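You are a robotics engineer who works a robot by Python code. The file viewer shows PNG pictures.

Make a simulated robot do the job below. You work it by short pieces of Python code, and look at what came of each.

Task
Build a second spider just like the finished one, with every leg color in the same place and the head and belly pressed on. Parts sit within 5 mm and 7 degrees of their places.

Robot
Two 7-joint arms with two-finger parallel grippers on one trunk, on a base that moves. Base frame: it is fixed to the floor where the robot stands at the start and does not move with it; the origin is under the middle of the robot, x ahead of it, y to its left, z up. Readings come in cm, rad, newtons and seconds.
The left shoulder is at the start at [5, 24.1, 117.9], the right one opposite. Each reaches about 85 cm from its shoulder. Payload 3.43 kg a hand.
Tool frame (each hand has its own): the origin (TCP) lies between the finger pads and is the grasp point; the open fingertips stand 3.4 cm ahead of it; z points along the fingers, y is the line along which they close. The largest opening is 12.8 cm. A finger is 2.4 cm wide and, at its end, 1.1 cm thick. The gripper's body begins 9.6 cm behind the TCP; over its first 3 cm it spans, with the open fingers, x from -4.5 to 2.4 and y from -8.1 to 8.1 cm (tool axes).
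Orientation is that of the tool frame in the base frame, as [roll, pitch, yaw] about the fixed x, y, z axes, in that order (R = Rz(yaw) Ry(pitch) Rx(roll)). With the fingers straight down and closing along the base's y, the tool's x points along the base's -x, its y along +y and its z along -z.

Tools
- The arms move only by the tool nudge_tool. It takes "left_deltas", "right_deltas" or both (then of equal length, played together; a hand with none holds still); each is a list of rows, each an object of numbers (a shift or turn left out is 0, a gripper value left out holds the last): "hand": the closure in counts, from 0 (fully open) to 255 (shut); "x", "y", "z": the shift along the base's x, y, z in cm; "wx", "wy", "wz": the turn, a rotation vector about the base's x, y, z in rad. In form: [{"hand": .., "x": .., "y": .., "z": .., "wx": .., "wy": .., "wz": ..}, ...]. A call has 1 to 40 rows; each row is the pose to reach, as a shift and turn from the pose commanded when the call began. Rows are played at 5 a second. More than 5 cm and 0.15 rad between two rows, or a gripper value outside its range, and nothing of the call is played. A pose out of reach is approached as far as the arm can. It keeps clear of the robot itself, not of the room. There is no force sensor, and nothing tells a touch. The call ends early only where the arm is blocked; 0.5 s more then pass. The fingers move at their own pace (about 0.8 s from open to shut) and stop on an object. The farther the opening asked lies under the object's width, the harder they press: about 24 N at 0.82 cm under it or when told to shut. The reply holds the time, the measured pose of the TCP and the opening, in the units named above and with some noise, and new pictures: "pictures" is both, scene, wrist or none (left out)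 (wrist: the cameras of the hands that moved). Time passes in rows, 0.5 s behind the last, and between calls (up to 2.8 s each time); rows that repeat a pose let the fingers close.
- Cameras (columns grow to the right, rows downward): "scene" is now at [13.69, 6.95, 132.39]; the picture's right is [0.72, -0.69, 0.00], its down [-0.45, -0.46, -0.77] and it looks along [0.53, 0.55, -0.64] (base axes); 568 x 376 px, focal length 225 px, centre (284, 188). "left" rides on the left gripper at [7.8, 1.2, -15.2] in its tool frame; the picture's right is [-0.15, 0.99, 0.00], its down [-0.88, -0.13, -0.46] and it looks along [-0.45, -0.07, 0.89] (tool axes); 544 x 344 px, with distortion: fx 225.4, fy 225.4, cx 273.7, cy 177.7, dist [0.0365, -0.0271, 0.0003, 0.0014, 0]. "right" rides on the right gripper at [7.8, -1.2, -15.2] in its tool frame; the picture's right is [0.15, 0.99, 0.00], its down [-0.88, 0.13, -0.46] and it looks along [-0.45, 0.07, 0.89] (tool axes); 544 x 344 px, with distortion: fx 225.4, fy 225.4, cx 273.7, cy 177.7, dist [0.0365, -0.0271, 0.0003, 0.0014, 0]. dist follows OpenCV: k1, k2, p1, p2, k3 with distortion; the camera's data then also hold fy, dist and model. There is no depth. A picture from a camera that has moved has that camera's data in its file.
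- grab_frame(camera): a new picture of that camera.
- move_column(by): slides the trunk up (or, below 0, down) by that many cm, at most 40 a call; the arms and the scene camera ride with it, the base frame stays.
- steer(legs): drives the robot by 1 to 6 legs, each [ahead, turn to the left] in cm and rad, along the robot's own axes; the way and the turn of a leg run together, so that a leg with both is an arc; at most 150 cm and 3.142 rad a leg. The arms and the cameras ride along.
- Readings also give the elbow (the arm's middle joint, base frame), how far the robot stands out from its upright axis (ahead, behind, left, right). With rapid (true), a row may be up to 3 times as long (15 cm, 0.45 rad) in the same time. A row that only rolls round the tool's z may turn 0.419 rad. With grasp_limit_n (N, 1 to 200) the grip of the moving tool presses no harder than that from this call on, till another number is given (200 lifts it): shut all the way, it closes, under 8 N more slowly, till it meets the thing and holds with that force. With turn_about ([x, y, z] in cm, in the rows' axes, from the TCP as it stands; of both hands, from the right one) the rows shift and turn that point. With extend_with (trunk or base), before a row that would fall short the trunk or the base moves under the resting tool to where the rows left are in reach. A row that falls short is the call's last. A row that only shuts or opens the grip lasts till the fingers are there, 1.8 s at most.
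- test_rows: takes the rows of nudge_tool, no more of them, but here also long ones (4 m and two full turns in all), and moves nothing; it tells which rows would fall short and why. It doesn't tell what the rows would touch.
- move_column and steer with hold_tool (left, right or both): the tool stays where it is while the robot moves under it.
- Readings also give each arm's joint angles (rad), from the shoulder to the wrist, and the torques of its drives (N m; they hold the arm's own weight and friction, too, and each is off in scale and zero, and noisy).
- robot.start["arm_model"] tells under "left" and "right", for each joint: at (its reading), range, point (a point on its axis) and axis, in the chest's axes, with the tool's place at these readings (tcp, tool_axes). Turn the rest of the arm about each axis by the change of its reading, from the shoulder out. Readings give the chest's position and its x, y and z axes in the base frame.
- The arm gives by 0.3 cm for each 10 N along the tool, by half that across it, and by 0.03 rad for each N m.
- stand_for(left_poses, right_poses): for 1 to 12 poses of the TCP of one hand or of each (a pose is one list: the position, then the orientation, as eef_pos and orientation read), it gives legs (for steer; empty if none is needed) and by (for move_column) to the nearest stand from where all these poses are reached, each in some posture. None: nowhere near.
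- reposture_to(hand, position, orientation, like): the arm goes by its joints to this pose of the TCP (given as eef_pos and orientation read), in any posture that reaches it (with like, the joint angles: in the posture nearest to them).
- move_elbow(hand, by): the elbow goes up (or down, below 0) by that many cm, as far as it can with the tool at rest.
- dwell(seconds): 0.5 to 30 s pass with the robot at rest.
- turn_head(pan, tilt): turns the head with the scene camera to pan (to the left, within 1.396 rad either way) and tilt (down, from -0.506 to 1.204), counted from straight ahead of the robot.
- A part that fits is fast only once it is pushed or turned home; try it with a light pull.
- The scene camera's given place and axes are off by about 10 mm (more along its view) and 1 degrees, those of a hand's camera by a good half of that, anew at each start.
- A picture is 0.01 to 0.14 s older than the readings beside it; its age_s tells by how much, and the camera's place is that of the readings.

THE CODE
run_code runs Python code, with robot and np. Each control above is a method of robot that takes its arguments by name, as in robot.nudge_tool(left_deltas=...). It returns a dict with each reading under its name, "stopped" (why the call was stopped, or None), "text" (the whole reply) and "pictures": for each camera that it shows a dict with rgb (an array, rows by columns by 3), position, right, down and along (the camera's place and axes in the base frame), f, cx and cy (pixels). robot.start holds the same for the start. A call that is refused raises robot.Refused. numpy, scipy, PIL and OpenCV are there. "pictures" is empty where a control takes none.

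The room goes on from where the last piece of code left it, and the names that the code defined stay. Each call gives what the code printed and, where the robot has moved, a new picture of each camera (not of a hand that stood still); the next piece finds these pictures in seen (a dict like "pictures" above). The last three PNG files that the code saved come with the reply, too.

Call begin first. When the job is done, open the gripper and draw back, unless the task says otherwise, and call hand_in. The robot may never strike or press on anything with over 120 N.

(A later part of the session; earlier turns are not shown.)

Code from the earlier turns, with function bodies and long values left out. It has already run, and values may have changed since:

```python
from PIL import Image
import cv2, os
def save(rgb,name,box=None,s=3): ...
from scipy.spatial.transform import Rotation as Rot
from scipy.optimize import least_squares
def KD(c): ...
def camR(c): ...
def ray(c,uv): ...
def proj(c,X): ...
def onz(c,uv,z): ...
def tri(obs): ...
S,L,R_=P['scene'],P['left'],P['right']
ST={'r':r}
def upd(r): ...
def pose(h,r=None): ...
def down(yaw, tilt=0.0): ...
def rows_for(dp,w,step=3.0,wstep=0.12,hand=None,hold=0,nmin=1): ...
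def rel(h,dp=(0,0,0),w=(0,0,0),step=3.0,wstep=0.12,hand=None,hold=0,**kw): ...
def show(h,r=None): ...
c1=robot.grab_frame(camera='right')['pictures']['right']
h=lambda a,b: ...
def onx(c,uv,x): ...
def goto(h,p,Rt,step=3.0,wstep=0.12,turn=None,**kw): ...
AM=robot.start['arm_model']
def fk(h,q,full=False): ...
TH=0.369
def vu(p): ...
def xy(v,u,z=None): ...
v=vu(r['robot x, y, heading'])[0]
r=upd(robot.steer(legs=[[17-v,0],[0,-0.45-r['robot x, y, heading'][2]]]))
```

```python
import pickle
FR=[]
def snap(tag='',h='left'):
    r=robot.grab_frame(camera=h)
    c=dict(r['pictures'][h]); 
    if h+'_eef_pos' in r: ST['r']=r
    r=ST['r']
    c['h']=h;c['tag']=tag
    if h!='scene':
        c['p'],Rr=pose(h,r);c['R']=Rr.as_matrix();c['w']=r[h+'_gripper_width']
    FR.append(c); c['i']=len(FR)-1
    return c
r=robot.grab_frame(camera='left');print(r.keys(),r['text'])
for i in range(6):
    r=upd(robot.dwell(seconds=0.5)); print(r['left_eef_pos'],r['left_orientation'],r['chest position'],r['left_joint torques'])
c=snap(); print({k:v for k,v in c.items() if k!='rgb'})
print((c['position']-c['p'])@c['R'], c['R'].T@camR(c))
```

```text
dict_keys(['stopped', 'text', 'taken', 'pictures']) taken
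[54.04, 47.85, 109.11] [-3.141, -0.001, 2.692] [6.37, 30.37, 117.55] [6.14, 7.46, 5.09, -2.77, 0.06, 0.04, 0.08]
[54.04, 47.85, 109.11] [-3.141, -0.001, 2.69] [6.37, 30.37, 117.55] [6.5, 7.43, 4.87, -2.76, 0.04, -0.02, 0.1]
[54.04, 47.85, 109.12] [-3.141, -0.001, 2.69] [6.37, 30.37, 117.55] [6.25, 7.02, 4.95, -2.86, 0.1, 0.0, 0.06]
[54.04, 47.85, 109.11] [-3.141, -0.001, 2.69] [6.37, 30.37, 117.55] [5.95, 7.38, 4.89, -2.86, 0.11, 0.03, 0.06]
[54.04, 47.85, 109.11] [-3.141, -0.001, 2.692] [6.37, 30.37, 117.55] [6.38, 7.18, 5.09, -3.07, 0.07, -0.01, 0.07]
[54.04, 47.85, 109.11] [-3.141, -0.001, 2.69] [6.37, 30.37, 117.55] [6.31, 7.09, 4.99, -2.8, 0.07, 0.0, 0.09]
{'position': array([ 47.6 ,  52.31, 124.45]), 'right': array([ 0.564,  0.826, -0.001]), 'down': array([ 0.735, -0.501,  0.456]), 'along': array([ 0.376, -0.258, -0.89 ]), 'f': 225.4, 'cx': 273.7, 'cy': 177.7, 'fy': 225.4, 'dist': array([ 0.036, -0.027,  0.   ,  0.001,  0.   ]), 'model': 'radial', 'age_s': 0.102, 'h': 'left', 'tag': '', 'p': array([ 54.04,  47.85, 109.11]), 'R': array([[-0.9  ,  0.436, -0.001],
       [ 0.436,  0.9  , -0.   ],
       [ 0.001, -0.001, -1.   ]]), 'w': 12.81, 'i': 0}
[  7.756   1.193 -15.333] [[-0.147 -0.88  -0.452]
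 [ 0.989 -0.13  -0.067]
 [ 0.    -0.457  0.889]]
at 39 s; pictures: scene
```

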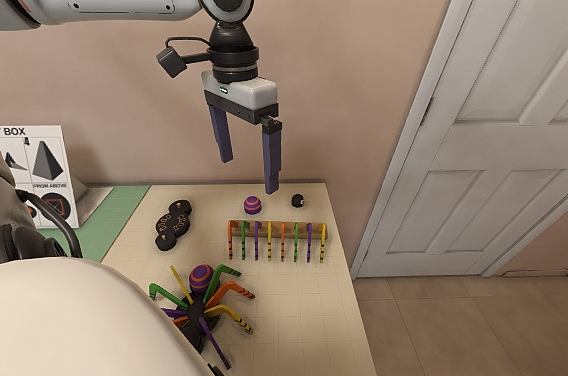

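```python
def snap(tag='',h='left',wait=0.5):
    upd(robot.dwell(seconds=wait))
    c=dict(robot.grab_frame(camera=h)['pictures'][h]); r=ST['r']
    c['h']=h;c['tag']=tag;c['chest']=np.array(r['chest position'])
    if h!='scene':
        c['p'],Rr=pose(h,r);c['R']=Rr.as_matrix();c['w']=r[h+'_gripper_width'];c['q']=np.array(r[h+'_joint angles'])
    FR.append(c); c['i']=len(FR)-1
    return c
YAW={'left':-0.45,'right':-0.45}
D0=Rot.from_matrix(np.diag([-1.,1,-1]))
def ori(yaw,tilt=0.,roll=0.):
    return Rot.from_euler('z',yaw)*Rot.from_euler('y',-tilt)*Rot.from_euler('x',roll)*D0
def ytr(h):
    p,Rr=pose(h); e=(Rr*D0.inv()).as_euler('ZYX')
    y=e[0]+2*np.pi*np.round((YAW[h]-e[0])/(2*np.pi))
    return np.array([y,-e[1],e[2]])
def mv(p,yaw,tilt=0.,roll=0.,h='left',step=3.0,wstep=0.12,test=True,fix=0,**kw):
    p=np.array(p,float);e1=np.array([yaw,tilt,roll])
    for it in range(10):
        p0,R0=pose(h);e0=ytr(h)
        tot=np.abs(e1-e0)
        n=max(1,int(np.ceil(np.linalg.norm(p-p0)/step)),int(np.ceil((np.hypot(tot[0],tot[1])+tot[2])/wstep)))
        m=min(n,24 if tot[0]>2.9 else 38)
        rows=[]
        for i in range(1,m+1):
            a=i/n
            w=(ori(*(e0+a*(e1-e0)))*R0.inv()).as_rotvec()
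            rows.append(dict(zip(['x','y','z','wx','wy','wz'],[float(v) for v in np.r_[(p-p0)*a,w]])))
        if test:
            t=robot.test_rows(**{h+'_deltas':rows})['text']
            if not t.startswith('every row'):
                print('NOT MOVED:',t); return False
        r=upd(robot.nudge_tool(**{h+'_deltas':rows},**kw))
        YAW[h]=(e0+m/n*(e1-e0))[0]
        if r['stopped']: print(r['text']); return False
        if m==n: break
    for k in range(fix):
        p0,R0=pose(h);w=(ori(*e1)*R0.inv()).as_rotvec()
        if np.linalg.norm(p-p0)<0.025 and np.linalg.norm(w)<0.003: break
        rel(h,p-p0,w,hold=1)
    return True
def sheet(cs,name,cols=3,s=1.0):
    ims=[cv2.resize(c['rgb'],None,fx=s,fy=s,interpolation=cv2.INTER_CUBIC) for c in cs]
    for im,c in zip(ims,cs): cv2.putText(im,str(c['i']),(5,25),0,0.8,(255,255,0),2)
    while len(ims)%cols: ims.append(np.zeros_like(ims[0]))
    Image.fromarray(np.vstack([np.hstack(ims[i:i+cols]) for i in range(0,len(ims),cols)])).save(name)
print('body',onz(c,(420,15),79.5),vu(onz(c,(420,15),79.5)),'belly',vu(onz(c,(350,150),79)),'head',vu(onz(c,(313,203),79)))
cs=[]
for yaw in (-1.2,-0.4,0.4,1.2,2.0,2.8):
    if mv(xy(73,50,100),yaw):
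        c=snap('cal');cs.append(c);show('left');print((c['position']-c['p'])@c['R'])
sheet(cs,'a.png')
```

```text
body [55.448 75.546 79.5  ] [78.963 50.461] belly [86.01  27.028] head [88.067 12.144]
left [ 50.01  73.13 100.05] [3.137 0.    1.942] w 12.81 q [ 0.951  2.208 -1.103  1.962  1.876 -1.389 -0.935] elb [20.84, 78.86, 128.25]
[  7.724   1.124 -15.265]
left [ 50.06  72.9  100.03] [-3.137  0.     2.745] w 12.81 q [ 0.852  2.236 -1.068  1.96   1.936 -1.328 -0.155] elb [21.01, 78.06, 130.15]
[  7.92    1.134 -15.195]
left [50.02 72.82 99.95] [-3.141  0.002 -2.746] w 12.81 q [ 0.737  2.274 -1.035  1.963  1.993 -1.246  0.611] elb [21.37, 77.16, 132.16]
[  7.71    1.229 -15.236]
left [ 50.13  73.03 100.13] [ 3.139  0.001 -1.942] w 12.81 q [ 0.604  2.325 -1.009  1.96   2.075 -1.157  1.363] elb [22.5, 75.69, 135.08]
[  7.8     1.204 -15.125]
left [49.84 72.95 99.79] [-3.139  0.001 -1.141] w 12.81 q [ 0.463  2.396 -1.002  1.969  2.189 -1.037  2.087] elb [23.55, 73.55, 137.85]
[  7.633   1.057 -15.29 ]
left [ 50.03  72.99 100.15] [ 3.139 -0.006 -0.34 ] w 12.81 q [ 0.361  2.447 -0.991  1.958  2.297 -0.977  2.81 ] elb [24.26, 71.95, 139.05]
[  7.781   0.999 -15.111]
at 53 s; pictures: scene, left, a.png
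```

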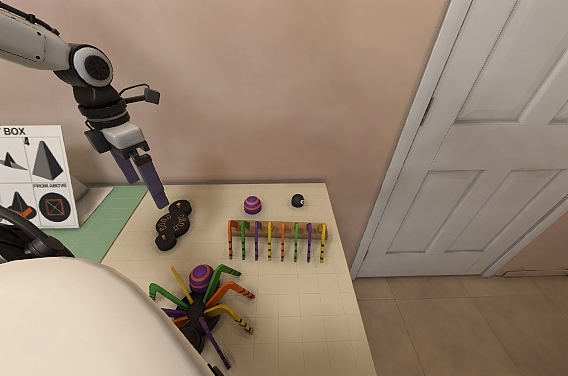

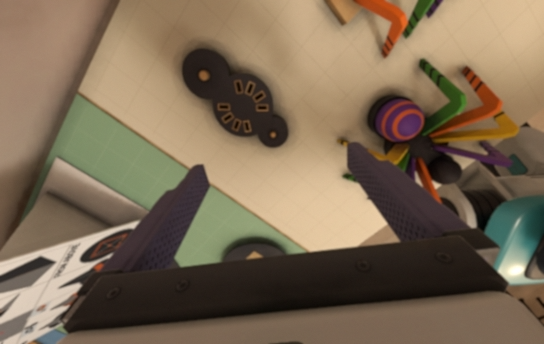

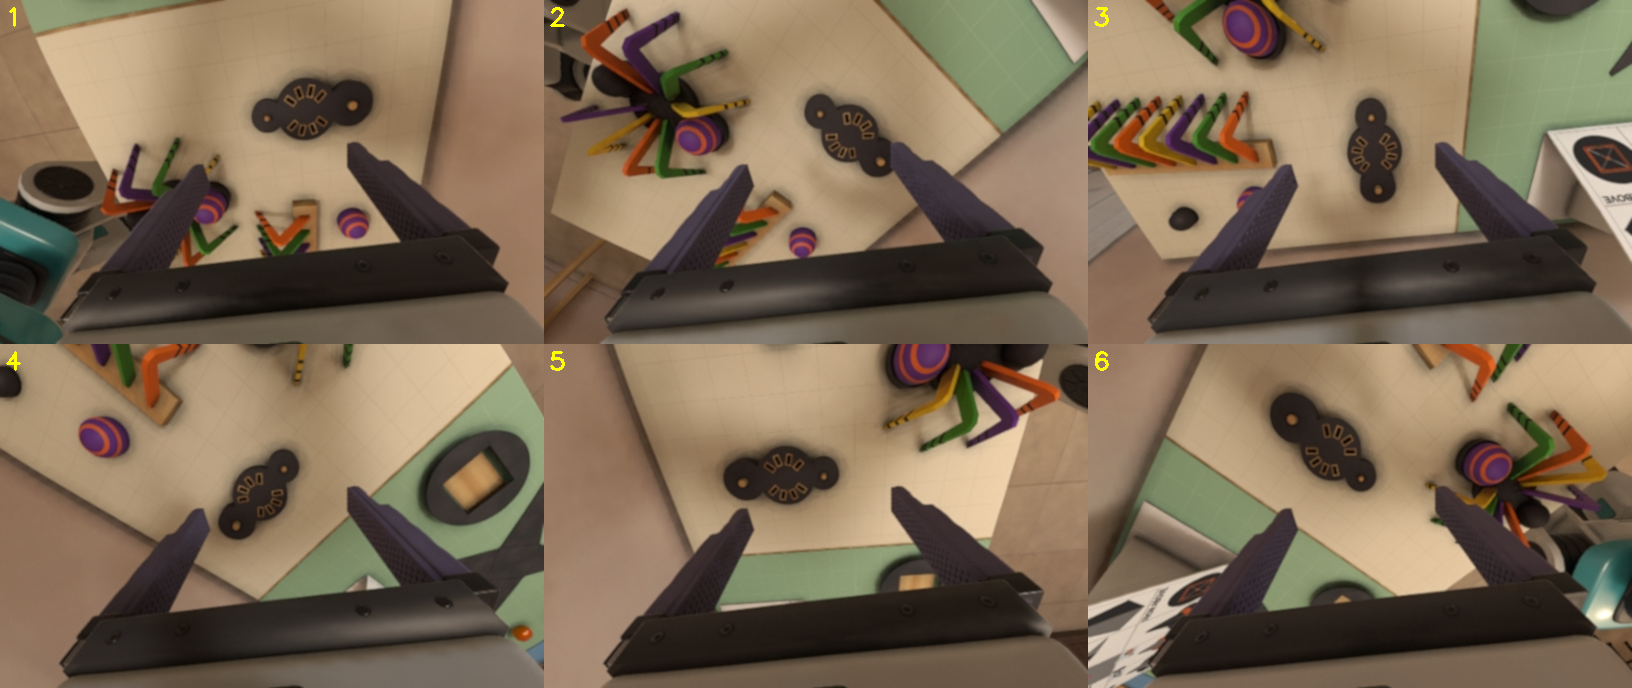

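```python
Ls=[c for c in FR if c['h']=='left']
print(np.mean([(c['position']-c['p'])@c['R'] for c in Ls],0))
Rct=Rot.from_matrix([c['R'].T@camR(c) for c in Ls]); print(Rct.mean().as_matrix(),(Rct*Rct.mean().inv()).as_rotvec())
print(np.round(Rct.mean().as_matrix(),4).tolist())
RCT={'left':Rct.mean().as_matrix()}; TCT={'left':np.array([7.77,1.16,-15.2])}
def toolpose(c):
    Rt=camR(c)@RCT[c['h']].T
    return np.array(c['position'])-Rt@TCT[c['h']],Rt
def pose(h,r=None):
    if r is None and h in RCT:
        c=dict(robot.grab_frame(camera=h)['pictures'][h]);c['h']=h
        p,Rt=toolpose(c); return p,Rot.from_matrix(Rt)
    r=r or ST['r']
    return np.array(r[h+'_eef_pos'],float),Rot.from_euler('xyz',r[h+'_orientation'])
cs=[]
B0=np.array([55.4,75.5])
def over(yaw,tilt,z,ahead=0,side=0,base=B0):
    return np.r_[base+ahead*np.array([np.cos(yaw),np.sin(yaw)])+side*np.array([-np.sin(yaw),np.cos(yaw)]),z]
for yaw,tilt,z,ah,sd in [(2.6,0,93,2,0),(1.9,0,90,2,0),(1.9,-0.35,92,0,0),(1.1,0,90,2,0),(0.3,0,90,2,0),(0.3,0.45,92,3,0),(-0.5,0,90,2,0),(-1.2,0,92,2,0),(-1.2,-0.4,92,0,0)]:
    if mv(over(yaw,tilt,z,ah,sd),yaw,tilt):
        c=snap('cal');cs.append(c);show('left');print(toolpose(c)[0]-over(yaw,tilt,z,ah,sd),ytr('left'))
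sheet(cs,'a.png')
```

```text
[  7.761   1.134 -15.222]
[[-0.147 -0.881 -0.451]
 [ 0.989 -0.13  -0.068]
 [ 0.001 -0.456  0.89 ]] [[-0.001 -0.001 -0.   ]
 [-0.002  0.001 -0.   ]
 [ 0.001 -0.002  0.001]
 [ 0.001  0.001 -0.001]
 [-0.    -0.001  0.001]
 [ 0.     0.002 -0.001]
 [ 0.     0.001  0.001]]
[[-0.147, -0.8805, -0.4507], [0.9891, -0.1303, -0.0679], [0.001, -0.4557, 0.8901]]
left [53.84 76.3  92.95] [-3.14   0.007 -0.542] w 12.81 q [ 0.295  2.194 -1.023  1.766  2.166 -0.918  2.621] elb [29.11, 75.12, 133.88]
[ 0.059 -0.248 -0.17 ] [ 2.599  0.006 -0.001]
left [54.73 77.47 90.31] [ 3.14   0.001 -1.238] w 12.81 q [ 0.408  2.073 -1.084  1.686  2.051 -0.963  1.951] elb [29.52, 76.81, 130.42]
[0.048 0.199 0.246] [1.905 0.001 0.003]
left [55.5  75.37 92.14] [-3.135 -0.353 -1.247] w 12.81 q [ 0.696  2.073 -1.307  1.581  2.407 -1.014  1.59 ] elb [26.32, 78.38, 128.1]
[ 0.047 -0.12   0.136] [ 1.897 -0.353 -0.005]
left [56.27 77.12 89.77] [ 3.137 -0.002 -2.045] w 12.81 q [ 0.571  1.983 -1.115  1.641  1.922 -1.077  1.21 ] elb [29.46, 78.24, 127.11]
[ 0.049 -0.018 -0.079] [1.097 0.001 0.004]
left [57.25 75.96 89.73] [-3.139 -0.001 -2.837] w 12.81 q [ 0.634  1.936 -1.11   1.634  1.869 -1.127  0.461] elb [29.99, 78.58, 125.91]
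[-0.074  0.015 -0.245] [ 0.304 -0.002 -0.002]
left [58.35 76.3  92.22] [-3.142  0.45  -2.844] w 12.81 q [ 0.658  2.185 -1.278  2.009  1.428 -0.59   0.873] elb [24.12, 77.76, 130.91]
[ 0.062 -0.047  0.336] [0.297 0.449 0.001]
left [57.01 74.66 89.8 ] [-3.141  0.006  2.643] w 12.81 q [ 0.675  1.934 -1.124  1.682  1.833 -1.136 -0.288] elb [29.74, 78.72, 125.51]
[-0.114  0.186 -0.195] [-0.498  0.006 -0.001]
left [56.08 73.33 92.02] [3.141 0.    1.942] w 12.81 q [ 0.728  1.972 -1.101  1.758  1.817 -1.201 -0.934] elb [28.11, 78.99, 126.03]
[ 0.021 -0.221  0.088] [-1.201 -0.001  0.002]
left [55.36 75.57 91.9 ] [ 3.14  -0.403  1.943] w 12.81 q [ 0.553  1.827 -0.885  1.792  1.459 -1.529 -0.672] elb [32.51, 77.85, 123.64]
[-0.117 -0.017 -0.051] [-1.199 -0.402  0.003]
at 71 s; pictures: scene, left, a.png
```

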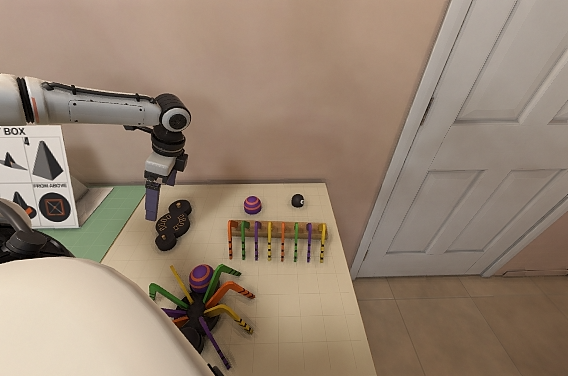

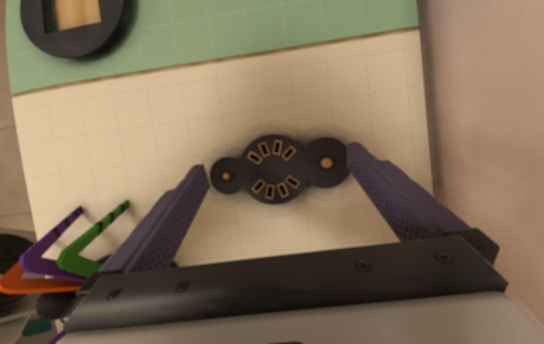

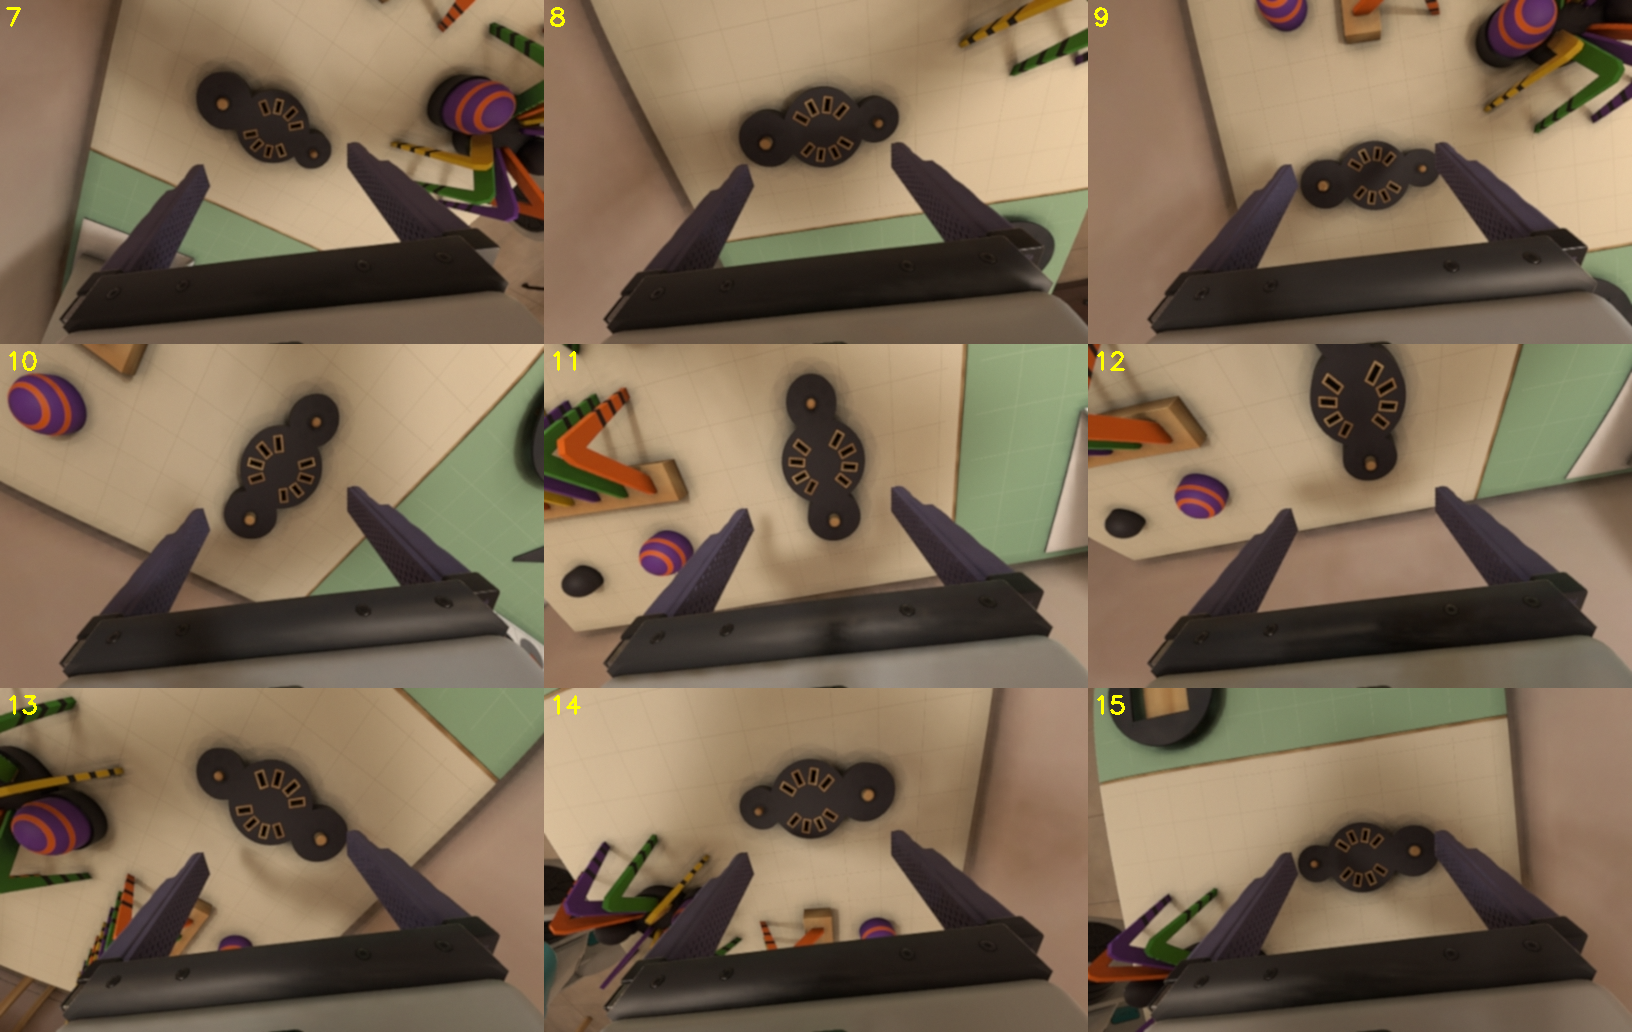

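```python
def rect(c,org,ex,ey,nx,ny,res):
    # image of a plane; org = centre; columns along ex, rows along ey
    jj,ii=np.meshgrid((np.arange(nx)-(nx-1)/2)*res,(np.arange(ny)-(ny-1)/2)*res)
    X=np.array(org)+jj[...,None]*np.array(ex)+ii[...,None]*np.array(ey)
    uv=projf(c,X.reshape(-1,3)).reshape(ny,nx,2).astype(np.float32)
    return cv2.remap(c['rgb'],uv[...,0],uv[...,1],cv2.INTER_CUBIC)
def projf(c,X):
    K,D=KD(c);Y=(np.atleast_2d(X)-c['position'])@camR(c)
    zz=np.maximum(Y[:,2],1e-3);x=Y[:,0]/zz;y=Y[:,1]/zz;r2=np.minimum(x*x+y*y,3.5)
    f=1+D[0]*r2+D[1]*r2**2+D[4]*r2**3
    xd=x*f+2*D[2]*x*y+D[3]*(r2+2*x*x);yd=y*f+D[2]*(r2+2*y*y)+2*D[3]*x*y
    return np.c_[K[0,0]*xd+K[0,2],K[1,1]*yd+K[1,2]]
V=np.array([np.cos(TH),np.sin(TH),0]);U=np.array([-np.sin(TH),np.cos(TH),0]);Z=np.array([0,0,1.])
def grid(ims,name,cols):
    ims=list(ims)
    while len(ims)%cols: ims.append(np.zeros_like(ims[0]))
    Image.fromarray(np.vstack([np.hstack(ims[i:i+cols]) for i in range(0,len(ims),cols)])).save(name)
grid([rect(FR[i],[55.4,75.5,79.5],-U,-V,300,300,0.04) for i in range(1,16)],'a.png',5)
save(FR[11]['rgb'],'b.png',(200,20,340,210),6)
```

```text
at 71 s; pictures: a.png, b.png
```

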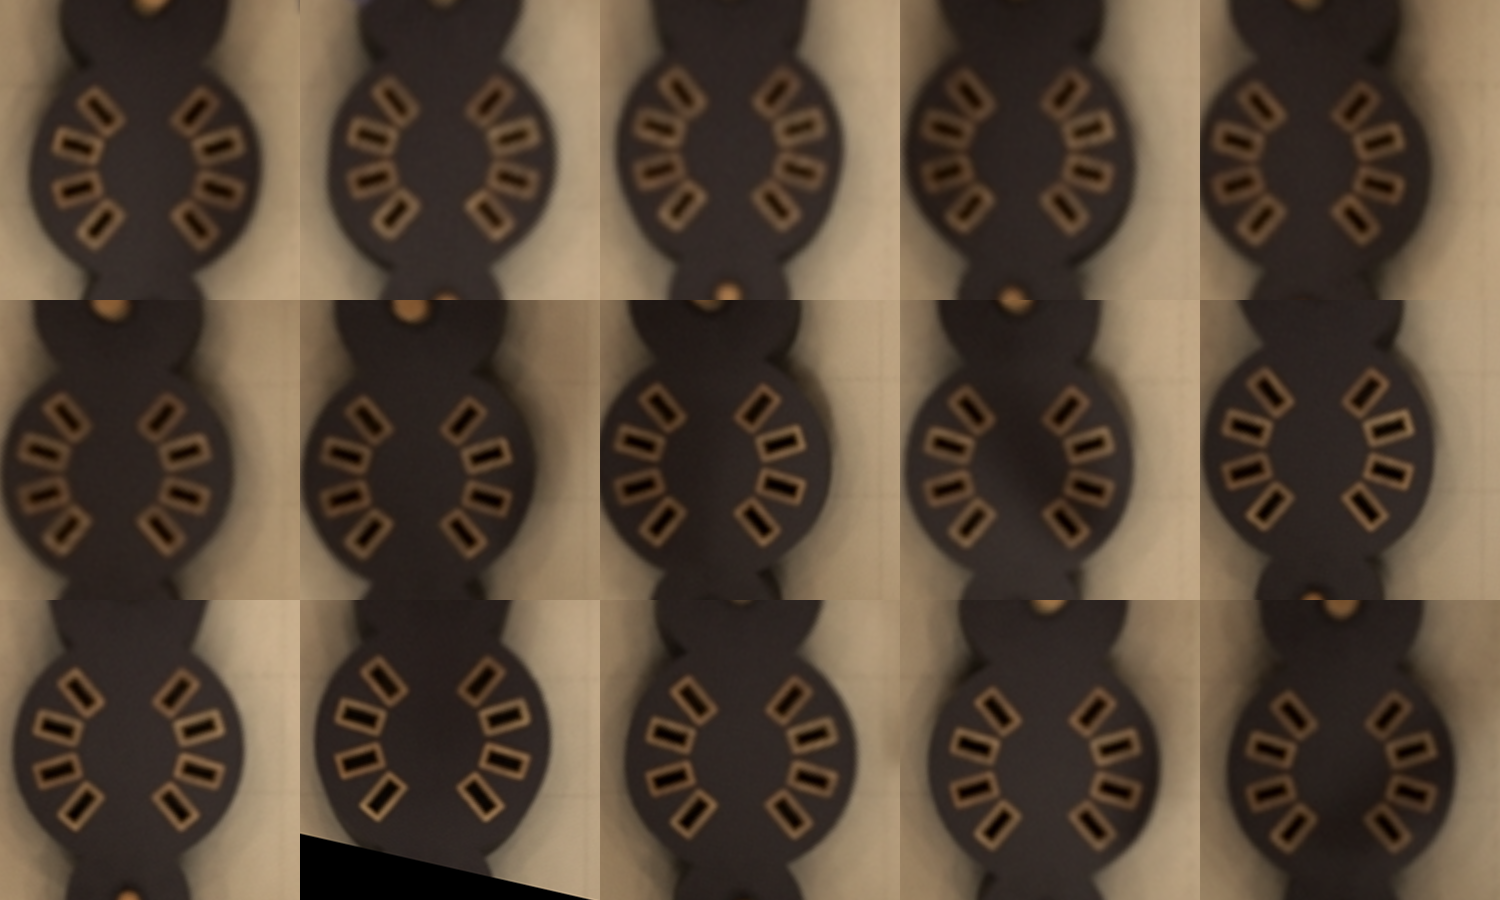

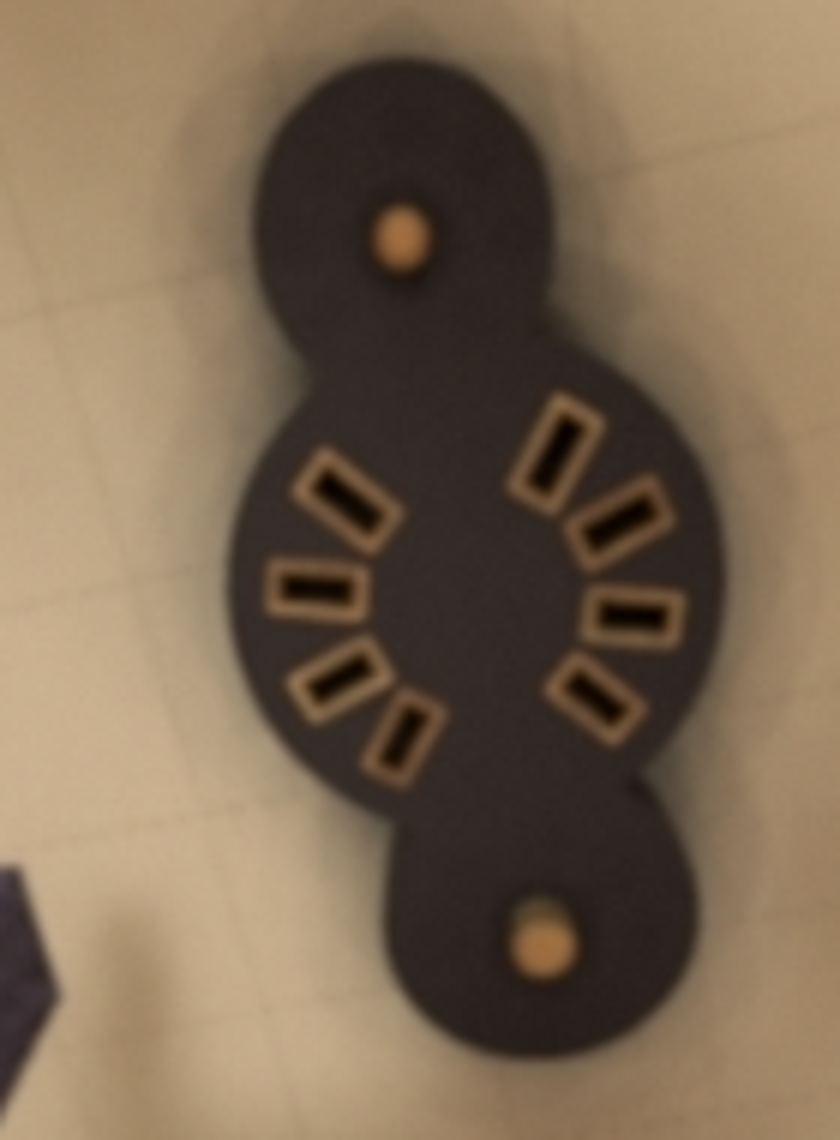

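```python
from scipy import ndimage as ndi
def slot_t(ang,res,n=61,lo=(1.9,1.1),li=(1.35,0.55),blur=0.12):
    ss=3;jj,ii=np.meshgrid((np.arange(n*ss)-(n*ss-1)/2)*res/ss,(np.arange(n*ss)-(n*ss-1)/2)*res/ss)
    a=jj*np.cos(ang)+ii*np.sin(ang);b=-jj*np.sin(ang)+ii*np.cos(ang)
    t=0.25*np.ones_like(a);t[(abs(a)<lo[0]/2)&(abs(b)<lo[1]/2)]=1;t[(abs(a)<li[0]/2)&(abs(b)<li[1]/2)]=0
    t=cv2.resize(t,(n,n),interpolation=cv2.INTER_AREA)
    m=cv2.resize(((abs(a)<lo[0]/2+0.15)&(abs(b)<lo[1]/2+0.15)).astype(float),(n,n),interpolation=cv2.INTER_AREA)
    return ndi.gaussian_filter(t,blur/res).astype(np.float32),m.astype(np.float32)
def peak(M):
    i,j=np.unravel_index(np.nanargmax(M),M.shape);di=dj=0
    if 0<i<M.shape[0]-1 and 0<j<M.shape[1]-1:
        di=0.5*(M[i-1,j]-M[i+1,j])/(M[i-1,j]-2*M[i,j]+M[i+1,j]);dj=0.5*(M[i,j-1]-M[i,j+1])/(M[i,j-1]-2*M[i,j]+M[i,j+1])
    return j+dj,i+di,M[i,j]
ANG=np.radians([-50,-17,17,50,130,163,197,230])  # in the rectified picture (x=-U, y=-V)
def find_slots(c,ctr,res=0.04,rad=2.93,rot=0.):
    im=rect(c,ctr,-U,-V,360,360,res)[...,0].astype(np.float32)
    big=np.full((221,221),0.25,np.float32);mask=np.zeros_like(big)
    for a in ANG+rot:
        t,m=slot_t(a,res);x=int(round(110+rad*np.cos(a)/res));y=int(round(110+rad*np.sin(a)/res))
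        big[y-30:y+31,x-30:x+31]+=t-0.25;mask[y-30:y+31,x-30:x+31]=np.maximum(m,mask[y-30:y+31,x-30:x+31])
    x0,y0,s=peak(cv2.matchTemplate(im,big,cv2.TM_CCOEFF_NORMED,mask=(mask>.5).astype(np.float32)));x0+=110;y0+=110
    out=[]
    for a in ANG+rot:
        t,m=slot_t(a,res);x=int(round(x0+rad*np.cos(a)/res));y=int(round(y0+rad*np.sin(a)/res))
        dx,dy,s=peak(cv2.matchTemplate(im[y-37:y+38,x-37:x+38],t,cv2.TM_CCOEFF_NORMED,mask=(m>.5).astype(np.float32)))
        X=np.array(ctr)-U*(x+dx-7-179.5)*res-V*(y+dy-7-179.5)*res
        out.append((projf(c,X)[0],s))
    return out
OBS=[]
for i in range(1,16):
    o=find_slots(FR[i],[55.2,76.2,79.5]); print(i,np.round([s for _,s in o],2))
    OBS+=[(i,k,uv) for k,(uv,s) in enumerate(o) if s>0.6]
def truecam(c,he,src='cam'):
    d=dict(c)
    if src=='cam': Rc=camR(c);pc=np.array(c['position'])
    else: Rc=c['R']@RCT[c['h']];pc=c['p']+c['R']@TCT[c['h']]
    R2=Rc@Rot.from_rotvec(he[:3]).as_matrix()
    d['position']=pc+Rc@he[3:6];d['right'],d['down'],d['along']=R2.T
    if len(he)>6: d['f']=c['f']*(1+he[6]);d['fy']=c['fy']*(1+he[6])
    return d
def ba(OBS,X0,src='cam',verbose=True):
    fr=sorted({o[0] for o in OBS});by={i:([o[1] for o in OBS if o[0]==i],np.array([o[2] for o in OBS if o[0]==i])) for i in fr}
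    def f(x):
        X=x[6:].reshape(-1,3)
        return np.concatenate([(projf(truecam(FR[i],x[:6],src),X[by[i][0]])-by[i][1]).ravel() for i in fr]+[x[:3]/0.02*0.3,x[3:6]/1.0*0.3])
    s=least_squares(f,np.r_[np.zeros(6),X0.ravel()],loss='soft_l1',f_scale=1.0)
    e=s.fun[:-6].reshape(-1,2);print(src,'he',s.x[:6],'rms',np.sqrt((e**2).mean()))
    k=0
    for i in fr:
        n=len(by[i][0])
        if verbose: print(i,e[k:k+n].mean(0),e[k:k+n].std(0))
        k+=n
    return s
X0=np.array([np.array([55.2,76.2,79.5])-U*2.93*np.cos(a)-V*2.93*np.sin(a) for a in ANG])
s1=ba(OBS,X0,'cam');s2=ba(OBS,X0,'tcp')
print(s1.x[6:].reshape(-1,3))
```

```text
1 [0.95 0.92 0.93 0.89 0.96 0.95 0.92 0.95]
2 [0.93 0.9  0.94 0.91 0.95 0.94 0.94 0.87]
3 [0.88 0.92 0.92 0.94 0.91 0.91 0.88 0.9 ]
4 [0.89 0.92 0.93 0.93 0.86 0.86 0.9  0.9 ]
5 [0.94 0.92 0.92 0.92 0.94 0.92 0.95 0.89]
6 [0.97 0.96 0.96 0.92 0.91 0.94 0.94 0.94]
7 [0.98 0.97 0.97 0.96 0.96 0.95 0.95 0.96]
8 [0.98 0.97 0.98 0.97 0.97 0.97 0.95 0.97]
9 [0.94 0.91 0.93 0.92 0.97 0.95 0.95 0.94]
10 [0.97 0.96 0.98 0.98 0.97 0.98 0.97 0.97]
11 [0.97 0.97 0.96 0.97 0.98 0.97 0.97 0.97]
12 [0.99 0.97 0.97 0.97 0.97 0.98 0.99 0.98]
13 [0.98 0.97 0.97 0.98 0.98 0.97 0.98 0.97]
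14 [0.97 0.93 0.93 0.97 0.98 0.98 0.96 0.97]
15 [0.97 0.95 0.96 0.93 0.94 0.96 0.93 0.97]
cam he [-0.001  0.008  0.004 -0.286 -0.36  -0.697] rms 0.5151515767890539
1 [-0.232 -0.68 ] [0.033 0.037]
2 [0.501 0.273] [0.055 0.021]
3 [-0.413  0.235] [0.092 0.055]
4 [-0.042 -0.007] [0.053 0.055]
5 [-0.171 -0.528] [0.061 0.071]
6 [0.527 0.42 ] [0.059 0.063]
7 [-0.611  0.742] [0.038 0.055]
8 [ 0.126 -0.241] [0.053 0.034]
9 [-0.399  0.341] [0.084 0.042]
10 [ 0.815 -0.891] [0.062 0.038]
11 [-0.816  0.252] [0.073 0.05 ]
12 [ 0.198 -0.284] [0.091 0.051]
13 [-0.122  0.704] [0.066 0.075]
14 [-0.101  0.346] [0.052 0.046]
15 [ 0.887 -1.009] [0.064 0.056]
tcp he [ 0.003  0.002  0.003 -0.11  -0.182 -0.764] rms 0.30663611088517556
1 [ 0.03  -0.083] [0.034 0.031]
2 [-0.159  0.189] [0.054 0.033]
3 [-0.094  0.382] [0.104 0.052]
4 [ 0.352 -0.477] [0.059 0.082]
5 [-0.399 -0.132] [0.064 0.076]
6 [0.015 0.187] [0.032 0.059]
7 [0.22  0.517] [0.048 0.068]
8 [-0.646 -0.182] [0.097 0.078]
9 [ 0.156 -0.202] [0.078 0.039]
10 [0.478 0.424] [0.086 0.027]
11 [-0.091 -0.193] [0.066 0.058]
12 [-0.121 -0.299] [0.084 0.041]
13 [-0.158  0.418] [0.076 0.103]
14 [ 0.414 -0.095] [0.054 0.092]
15 [-0.014 -0.363] [0.033 0.063]
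[[57.199 75.093 80.408]
 [56.241 73.751 80.4  ]
 [54.658 73.144 80.388]
 [53.048 73.502 80.383]
 [51.707 76.996 80.402]
 [52.667 78.339 80.395]
 [54.254 78.943 80.388]
 [55.866 78.581 80.393]]
at 71 s; pictures: none, as the robot has not moved
```

```python
def pose(h,r=None):
    r=r or ST['r']
    return np.array(r[h+'_eef_pos'],float),Rot.from_euler('xyz',r[h+'_orientation'])
HE={'left':s2.x[:6].copy()}
def T(c):
    if isinstance(c,(int,np.integer)): c=FR[c]
    return truecam(c,HE[c['h']],'tcp')
def enh(im,s=6,g=14):
    y=im.astype(np.float32).mean(2);b=ndi.gaussian_filter(y,s)
    return np.clip(128+g*100*(ndi.gaussian_filter(y,1.0)-b)/(b+10),0,255).astype(np.uint8)
grid([enh(rect(T(i),xy(72,42,77.5),-U,-V,520,520,0.1)) for i in (1,5,8,9,14,15)],'a.png',3)
```

```text
at 71 s; pictures: a.png
```

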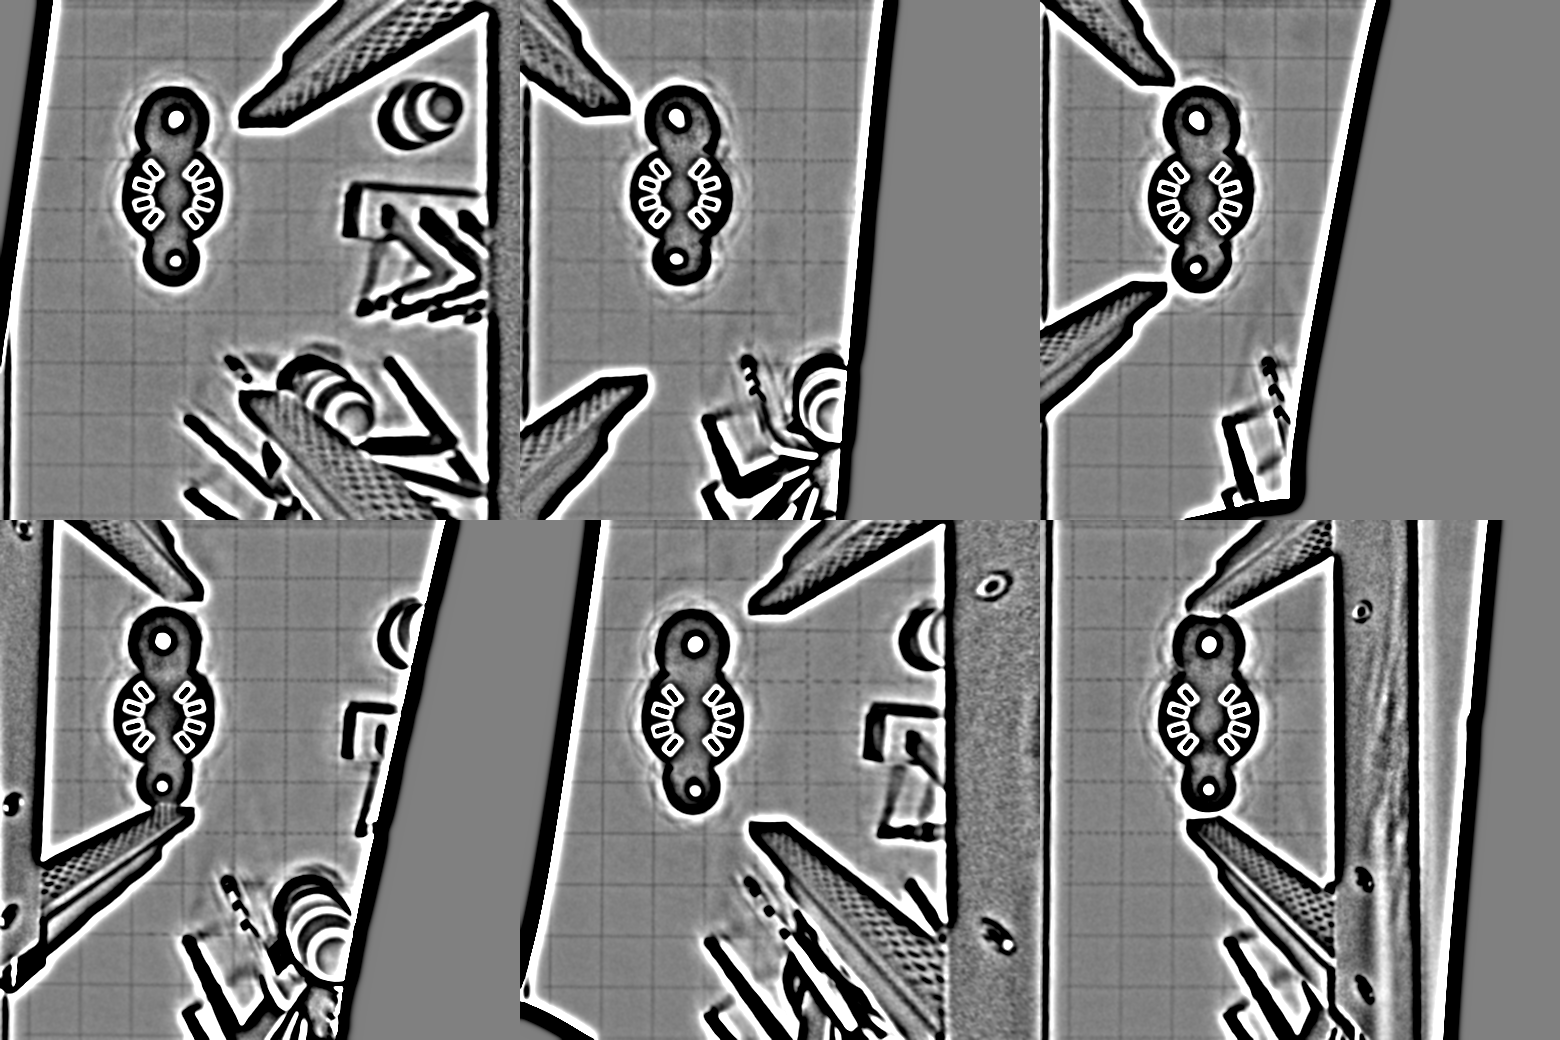

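```python
G=dict(th=TH,v0=76.9,u0=49.55,pitch=5.0,z=78.0)
def gaxes(G): return np.array([np.cos(G['th']),np.sin(G['th']),0]),np.array([-np.sin(G['th']),np.cos(G['th']),0])
def gorg(G): return xy(G['v0'],G['u0'],G['z'])
def grid_obs(c,G,half=0.6):
    gv,gu=gaxes(G);o=gorg(G);out=[]
    img=c['rgb'].astype(np.float32);Y=img.mean(2)
    s=np.arange(-half,half+1e-6,0.04);t=np.linspace(-1.0,1.0,21)
    for fam,(n,a) in enumerate([(gv,gu),(gu,gv)]):
        for k in range(-10,5):
            for m in np.arange(-10,5,0.5)+0.25:
                X=o+n*k*G['pitch']+a*m*G['pitch'];q=vu(X)
                if not(42.5<q[0]<97 and 3<q[1]<66): continue
                d=np.linalg.norm(X-c['position'])
                if d>55 or (X-c['position'])@c['along']<5: continue
                Pn=X+s[None,:,None]*n+t[:,None,None]*a
                uv=projf(c,Pn.reshape(-1,3)).reshape(len(t),len(s),2).astype(np.float32)
                if uv[...,0].min()<2 or uv[...,0].max()>541 or uv[...,1].min()<2 or uv[...,1].max()>341: continue
                pa=cv2.remap(Y,uv[...,0],uv[...,1],cv2.INTER_CUBIC);mu=pa.mean()
                if mu<90 or pa.std()/mu>0.035: continue
                pr=pa.mean(0)/mu
                pxs=np.linalg.norm(uv[10,-1]-uv[10,0])/(2*half)
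                sg=1.0/pxs/0.04
                if sg>6: continue
                pr=pr-np.polyval(np.polyfit(s,pr,1),s)
                rsp=ndi.gaussian_filter1d(pr,sg,order=2,mode='nearest')*sg*sg
                j=np.argmax(rsp)
                if j<4 or j>len(s)-5 or rsp[j]<0.004: continue
                dj=0.5*(rsp[j-1]-rsp[j+1])/(rsp[j-1]-2*rsp[j]+rsp[j+1])
                out.append((fam,k,projf(c,X+n*(s[j]+dj*0.04))[0],pxs))
    return out
def undist(c,uv):
    K,D=KD(c);p=cv2.undistortPoints(np.array(uv,float).reshape(-1,1,2),K,D)[:,0]
    return np.c_[p,np.ones(len(p))]
def packg(c,go):
    if not go: return None
    return dict(fam=np.array([g[0] for g in go]),k=np.array([g[1] for g in go]),d=undist(c,[g[2] for g in go]),w=np.array([g[3] for g in go]))
def gres(pc,Rc,g,G):
    if g is None: return np.zeros(0)
    gv,gu=gaxes(G);d=g['d']@Rc.T;X=pc+d*((G['z']-pc[2])/d[:,2])[:,None]-gorg(G)
    return (np.where(g['fam']==0,X@gv,X@gu)-g['k']*G['pitch'])*g['w']
def camfrom(c,he,dx=np.zeros(6)):
    Rt=Rot.from_rotvec(dx[:3]).as_matrix()@c['R'];p=c['p']+dx[3:]
    Rc=Rt@RCT[c['h']];pc=p+Rt@TCT[c['h']]+Rc@he[3:6]
    d=dict(c);d['position']=pc;d['right'],d['down'],d['along']=(Rc@Rot.from_rotvec(he[:3]).as_matrix()).T
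    return d
from scipy.sparse import lil_matrix
def fullba(fr,SL):
    n=len(fr)
    by={i:([o[1] for o in OBS if o[0]==i],np.array([o[2] for o in OBS if o[0]==i]).reshape(-1,2)) for i in fr}
    def unpack(x): return x[:6],dict(th=x[6],v0=x[7],u0=x[8],pitch=x[9],z=x[10]),x[11:35].reshape(8,3),x[35:].reshape(n,6)
    def parts(x):
        he,g,X,dx=unpack(x);out=[]
        for j,i in enumerate(fr):
            d=camfrom(FR[i],he,dx[j])
            out.append(np.r_[gres(d['position'],camR(d),FR[i]['g'],g)/0.25,((projf(d,X[by[i][0]])-by[i][1]).ravel()/0.12 if len(by[i][0]) else []),dx[j,:3]/0.0015,dx[j,3:]/0.04])
        return out
    x0=np.r_[HE['left'],[G[k] for k in ('th','v0','u0','pitch','z')],SL.ravel(),np.zeros(6*n)]
    ps=parts(x0);J=lil_matrix((sum(map(len,ps)),len(x0)),dtype=int);k=0
    for j,p in enumerate(ps):
        J[k:k+len(p),:35]=1;J[k:k+len(p),35+6*j:41+6*j]=1;k+=len(p)
    from scipy.optimize._numdiff import approx_derivative,group_columns
    grp=group_columns(J);F=lambda x:np.concatenate(parts(x))
    s=least_squares(F,x0,jac=lambda x:approx_derivative(F,x,method='2-point',abs_step=1e-6,sparsity=(J,grp)).toarray(),loss='soft_l1',f_scale=2.0,x_scale='jac',max_nfev=30)
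    sd=np.sqrt(np.diag(np.linalg.inv(s.jac.T@s.jac)))
    print('he',np.round(s.x[:6],4).tolist(),'sd',np.round(sd[:6],4).tolist());print(unpack(s.x)[1],sd[6:11])
    for j,(i,p) in enumerate(zip(fr,parts(s.x))): print(i,len(p),round(float(np.median(abs(p))),2),unpack(s.x)[3][j]*[1e3,1e3,1e3,10,10,10])
    return unpack(s.x)
SL=s2.x[6:].reshape(-1,3)
fr=list(range(0,16))
for it in range(2):
    for i in fr: FR[i]['g']=packg(FR[i],grid_obs(T(i),G))
    HE['left'],G,SL,dx=fullba(fr,SL)
print(SL)
```

```text
he [0.001, 0.0048, 0.0045, -0.1922, -0.2662, -0.6566] sd [0.0005, 0.0008, 0.0014, 0.018, 0.0322, 0.0634]
{'th': np.float64(0.361581354391571), 'v0': np.float64(76.90917501543069), 'u0': np.float64(49.57447137171943), 'pitch': np.float64(4.989605308781395), 'z': np.float64(78.09064872640639)} [0.002 0.014 0.012 0.008 0.075]
0 96 0.39 [1.282 0.342 0.738 0.065 0.458 0.642]
1 177 0.43 [ 0.192 -1.097  0.128 -0.064  0.053 -0.372]
2 150 0.47 [-1.885 -1.435 -0.906 -0.235 -0.058  0.227]
3 161 0.36 [-1.744  0.045  0.482  0.58   0.084  0.374]
4 188 0.35 [-0.575 -0.987 -0.492 -0.608 -0.184 -1.269]
5 153 0.42 [-1.626 -0.549  0.146  0.925  0.061  0.728]
6 156 0.36 [ 0.82   0.957 -0.579  0.274  0.14  -0.702]
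7 125 0.28 [-0.628  0.129 -0.291 -0.943  0.192 -0.616]
8 143 0.27 [-0.619  0.496  0.132  0.503  0.04  -0.461]
9 158 0.33 [-0.589  0.378  0.206 -0.338 -0.33  -0.091]
10 139 0.3 [ 1.81  -0.773  1.891 -0.408  0.457  0.548]
11 128 0.38 [-1.415  0.886 -0.979 -0.109 -0.088  0.241]
12 105 0.42 [ 1.056  0.07  -0.421 -0.228 -0.365 -0.02 ]
13 131 0.23 [-1.208 -0.277 -0.521  0.398 -0.57  -0.184]
14 152 0.33 [ 0.718  0.003 -0.041  0.414 -0.016  0.344]
15 146 0.39 [ 0.263 -1.354  0.458 -0.166  0.087  0.125]
he [0.001, 0.0046, 0.005, -0.1889, -0.2659, -0.6605] sd [0.0005, 0.0008, 0.0014, 0.018, 0.0322, 0.0633]
{'th': np.float64(0.360950299366855), 'v0': np.float64(76.91046160725452), 'u0': np.float64(49.575639888690475), 'pitch': np.float64(4.992232587111514), 'z': np.float64(78.07888999082442)} [0.002 0.014 0.012 0.008 0.075]
0 120 0.44 [0.783 0.305 1.174 0.111 0.552 0.606]
1 177 0.43 [ 0.602 -1.041  0.094 -0.087  0.004 -0.37 ]
2 153 0.43 [-2.003 -1.483 -0.922 -0.271  0.     0.261]
3 160 0.37 [-1.737  0.154  0.451  0.575  0.103  0.404]
4 190 0.37 [-0.404 -1.029 -0.461 -0.641 -0.209 -1.288]
5 152 0.41 [-1.469 -0.787  0.127  0.868  0.049  0.729]
6 160 0.37 [ 0.866  0.766 -0.578  0.227  0.147 -0.675]
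7 125 0.26 [-0.64  -0.024 -0.386 -0.932  0.209 -0.62 ]
8 145 0.29 [-0.605  0.398  0.071  0.526  0.046 -0.477]
9 157 0.3 [-0.67   0.447  0.153 -0.333 -0.318 -0.08 ]
10 138 0.26 [ 2.027 -0.874  1.782 -0.386  0.43   0.54 ]
11 128 0.36 [-1.174  0.979 -0.896 -0.083 -0.119  0.251]
12 107 0.44 [ 1.184 -0.136 -0.4   -0.22  -0.419 -0.067]
13 131 0.25 [-1.023 -0.378 -0.541  0.397 -0.595 -0.204]
14 152 0.32 [ 0.905 -0.007 -0.124  0.417 -0.029  0.336]
15 145 0.42 [ 0.158 -1.618  0.352 -0.152  0.114  0.151]
[[57.177 75.024 80.487]
 [56.218 73.689 80.482]
 [54.64  73.086 80.477]
 [53.037 73.447 80.477]
 [51.714 76.924 80.499]
 [52.674 78.259 80.486]
 [54.253 78.858 80.48 ]
 [55.857 78.497 80.483]]
at 71 s; pictures: none, as the robot has not moved
```

```python
cs=[]
mv(xy(78,48,98),-1.2)
for (v,u,z,yaw,tilt) in [(75,40,98,-1.2,0.35),(75,34,97,-2.0,0),(72,34,97,-2.77,0),(72,22,97,-2.77,0),(72,11,97,-2.77,0),(80,20,97,-2.77,0),(78,16,97,-1.2,0),(76,18,97,0.36,0),(76,28,97,0.36,0)]:
    if mv(xy(v,u,z),yaw,tilt):
        c=snap('rack');cs.append(c);show('left')
sheet(cs,'a.png')
```

```text
left [55.29 64.35 98.04] [-3.141  0.35   1.941] w 12.81 q [ 0.949  2.089 -1.141  1.929  2.1   -1.14  -0.967] elb [23.54, 79.36, 126.54]
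left [57.77 58.72 96.97] [-3.141  0.005  1.142] w 12.81 q [ 0.824  1.674 -0.78   1.944  1.656 -1.588 -1.246] elb [34.62, 77.88, 119.87]
left [54.87 57.88 96.94] [-3.14  -0.001  0.374] w 12.81 q [ 0.819  1.747 -0.799  2.072  1.688 -1.536 -1.946] elb [32.84, 78.56, 121.33]
left [59.34 46.37 97.09] [3.136 0.001 0.366] w 12.81 q [ 0.997  1.211 -0.777  1.925  1.473 -1.866 -1.703] elb [43.8, 70.74, 112.25]
left [63.13 36.19 97.09] [-3.137 -0.002  0.372] w 12.81 q [ 1.293  0.901 -1.094  1.665  1.417 -1.841 -1.616] elb [49.61, 62.11, 113.04]
left [67.42 47.25 96.84] [-3.137  0.     0.372] w 12.81 q [ 1.248  1.117 -1.047  1.564  1.422 -1.801 -1.925] elb [46.43, 67.78, 113.98]
left [67.05 43.26 97.22] [ 3.133 -0.004  1.946] w 12.81 q [ 1.246  1.019 -1.023  1.566  1.386 -1.836 -0.269] elb [47.77, 65.15, 112.89]
left [64.33 44.32 97.01] [-3.139  0.003 -2.782] w 12.81 q [ 1.201  1.098 -0.991  1.698  1.431 -1.833  1.346] elb [46.7, 67.52, 113.05]
left [60.82 53.68 96.98] [-3.139  0.003 -2.782] w 12.81 q [ 1.086  1.435 -0.942  1.862  1.552 -1.728  1.216] elb [39.88, 74.91, 116.09]
at 94 s; pictures: scene, left, a.png
```

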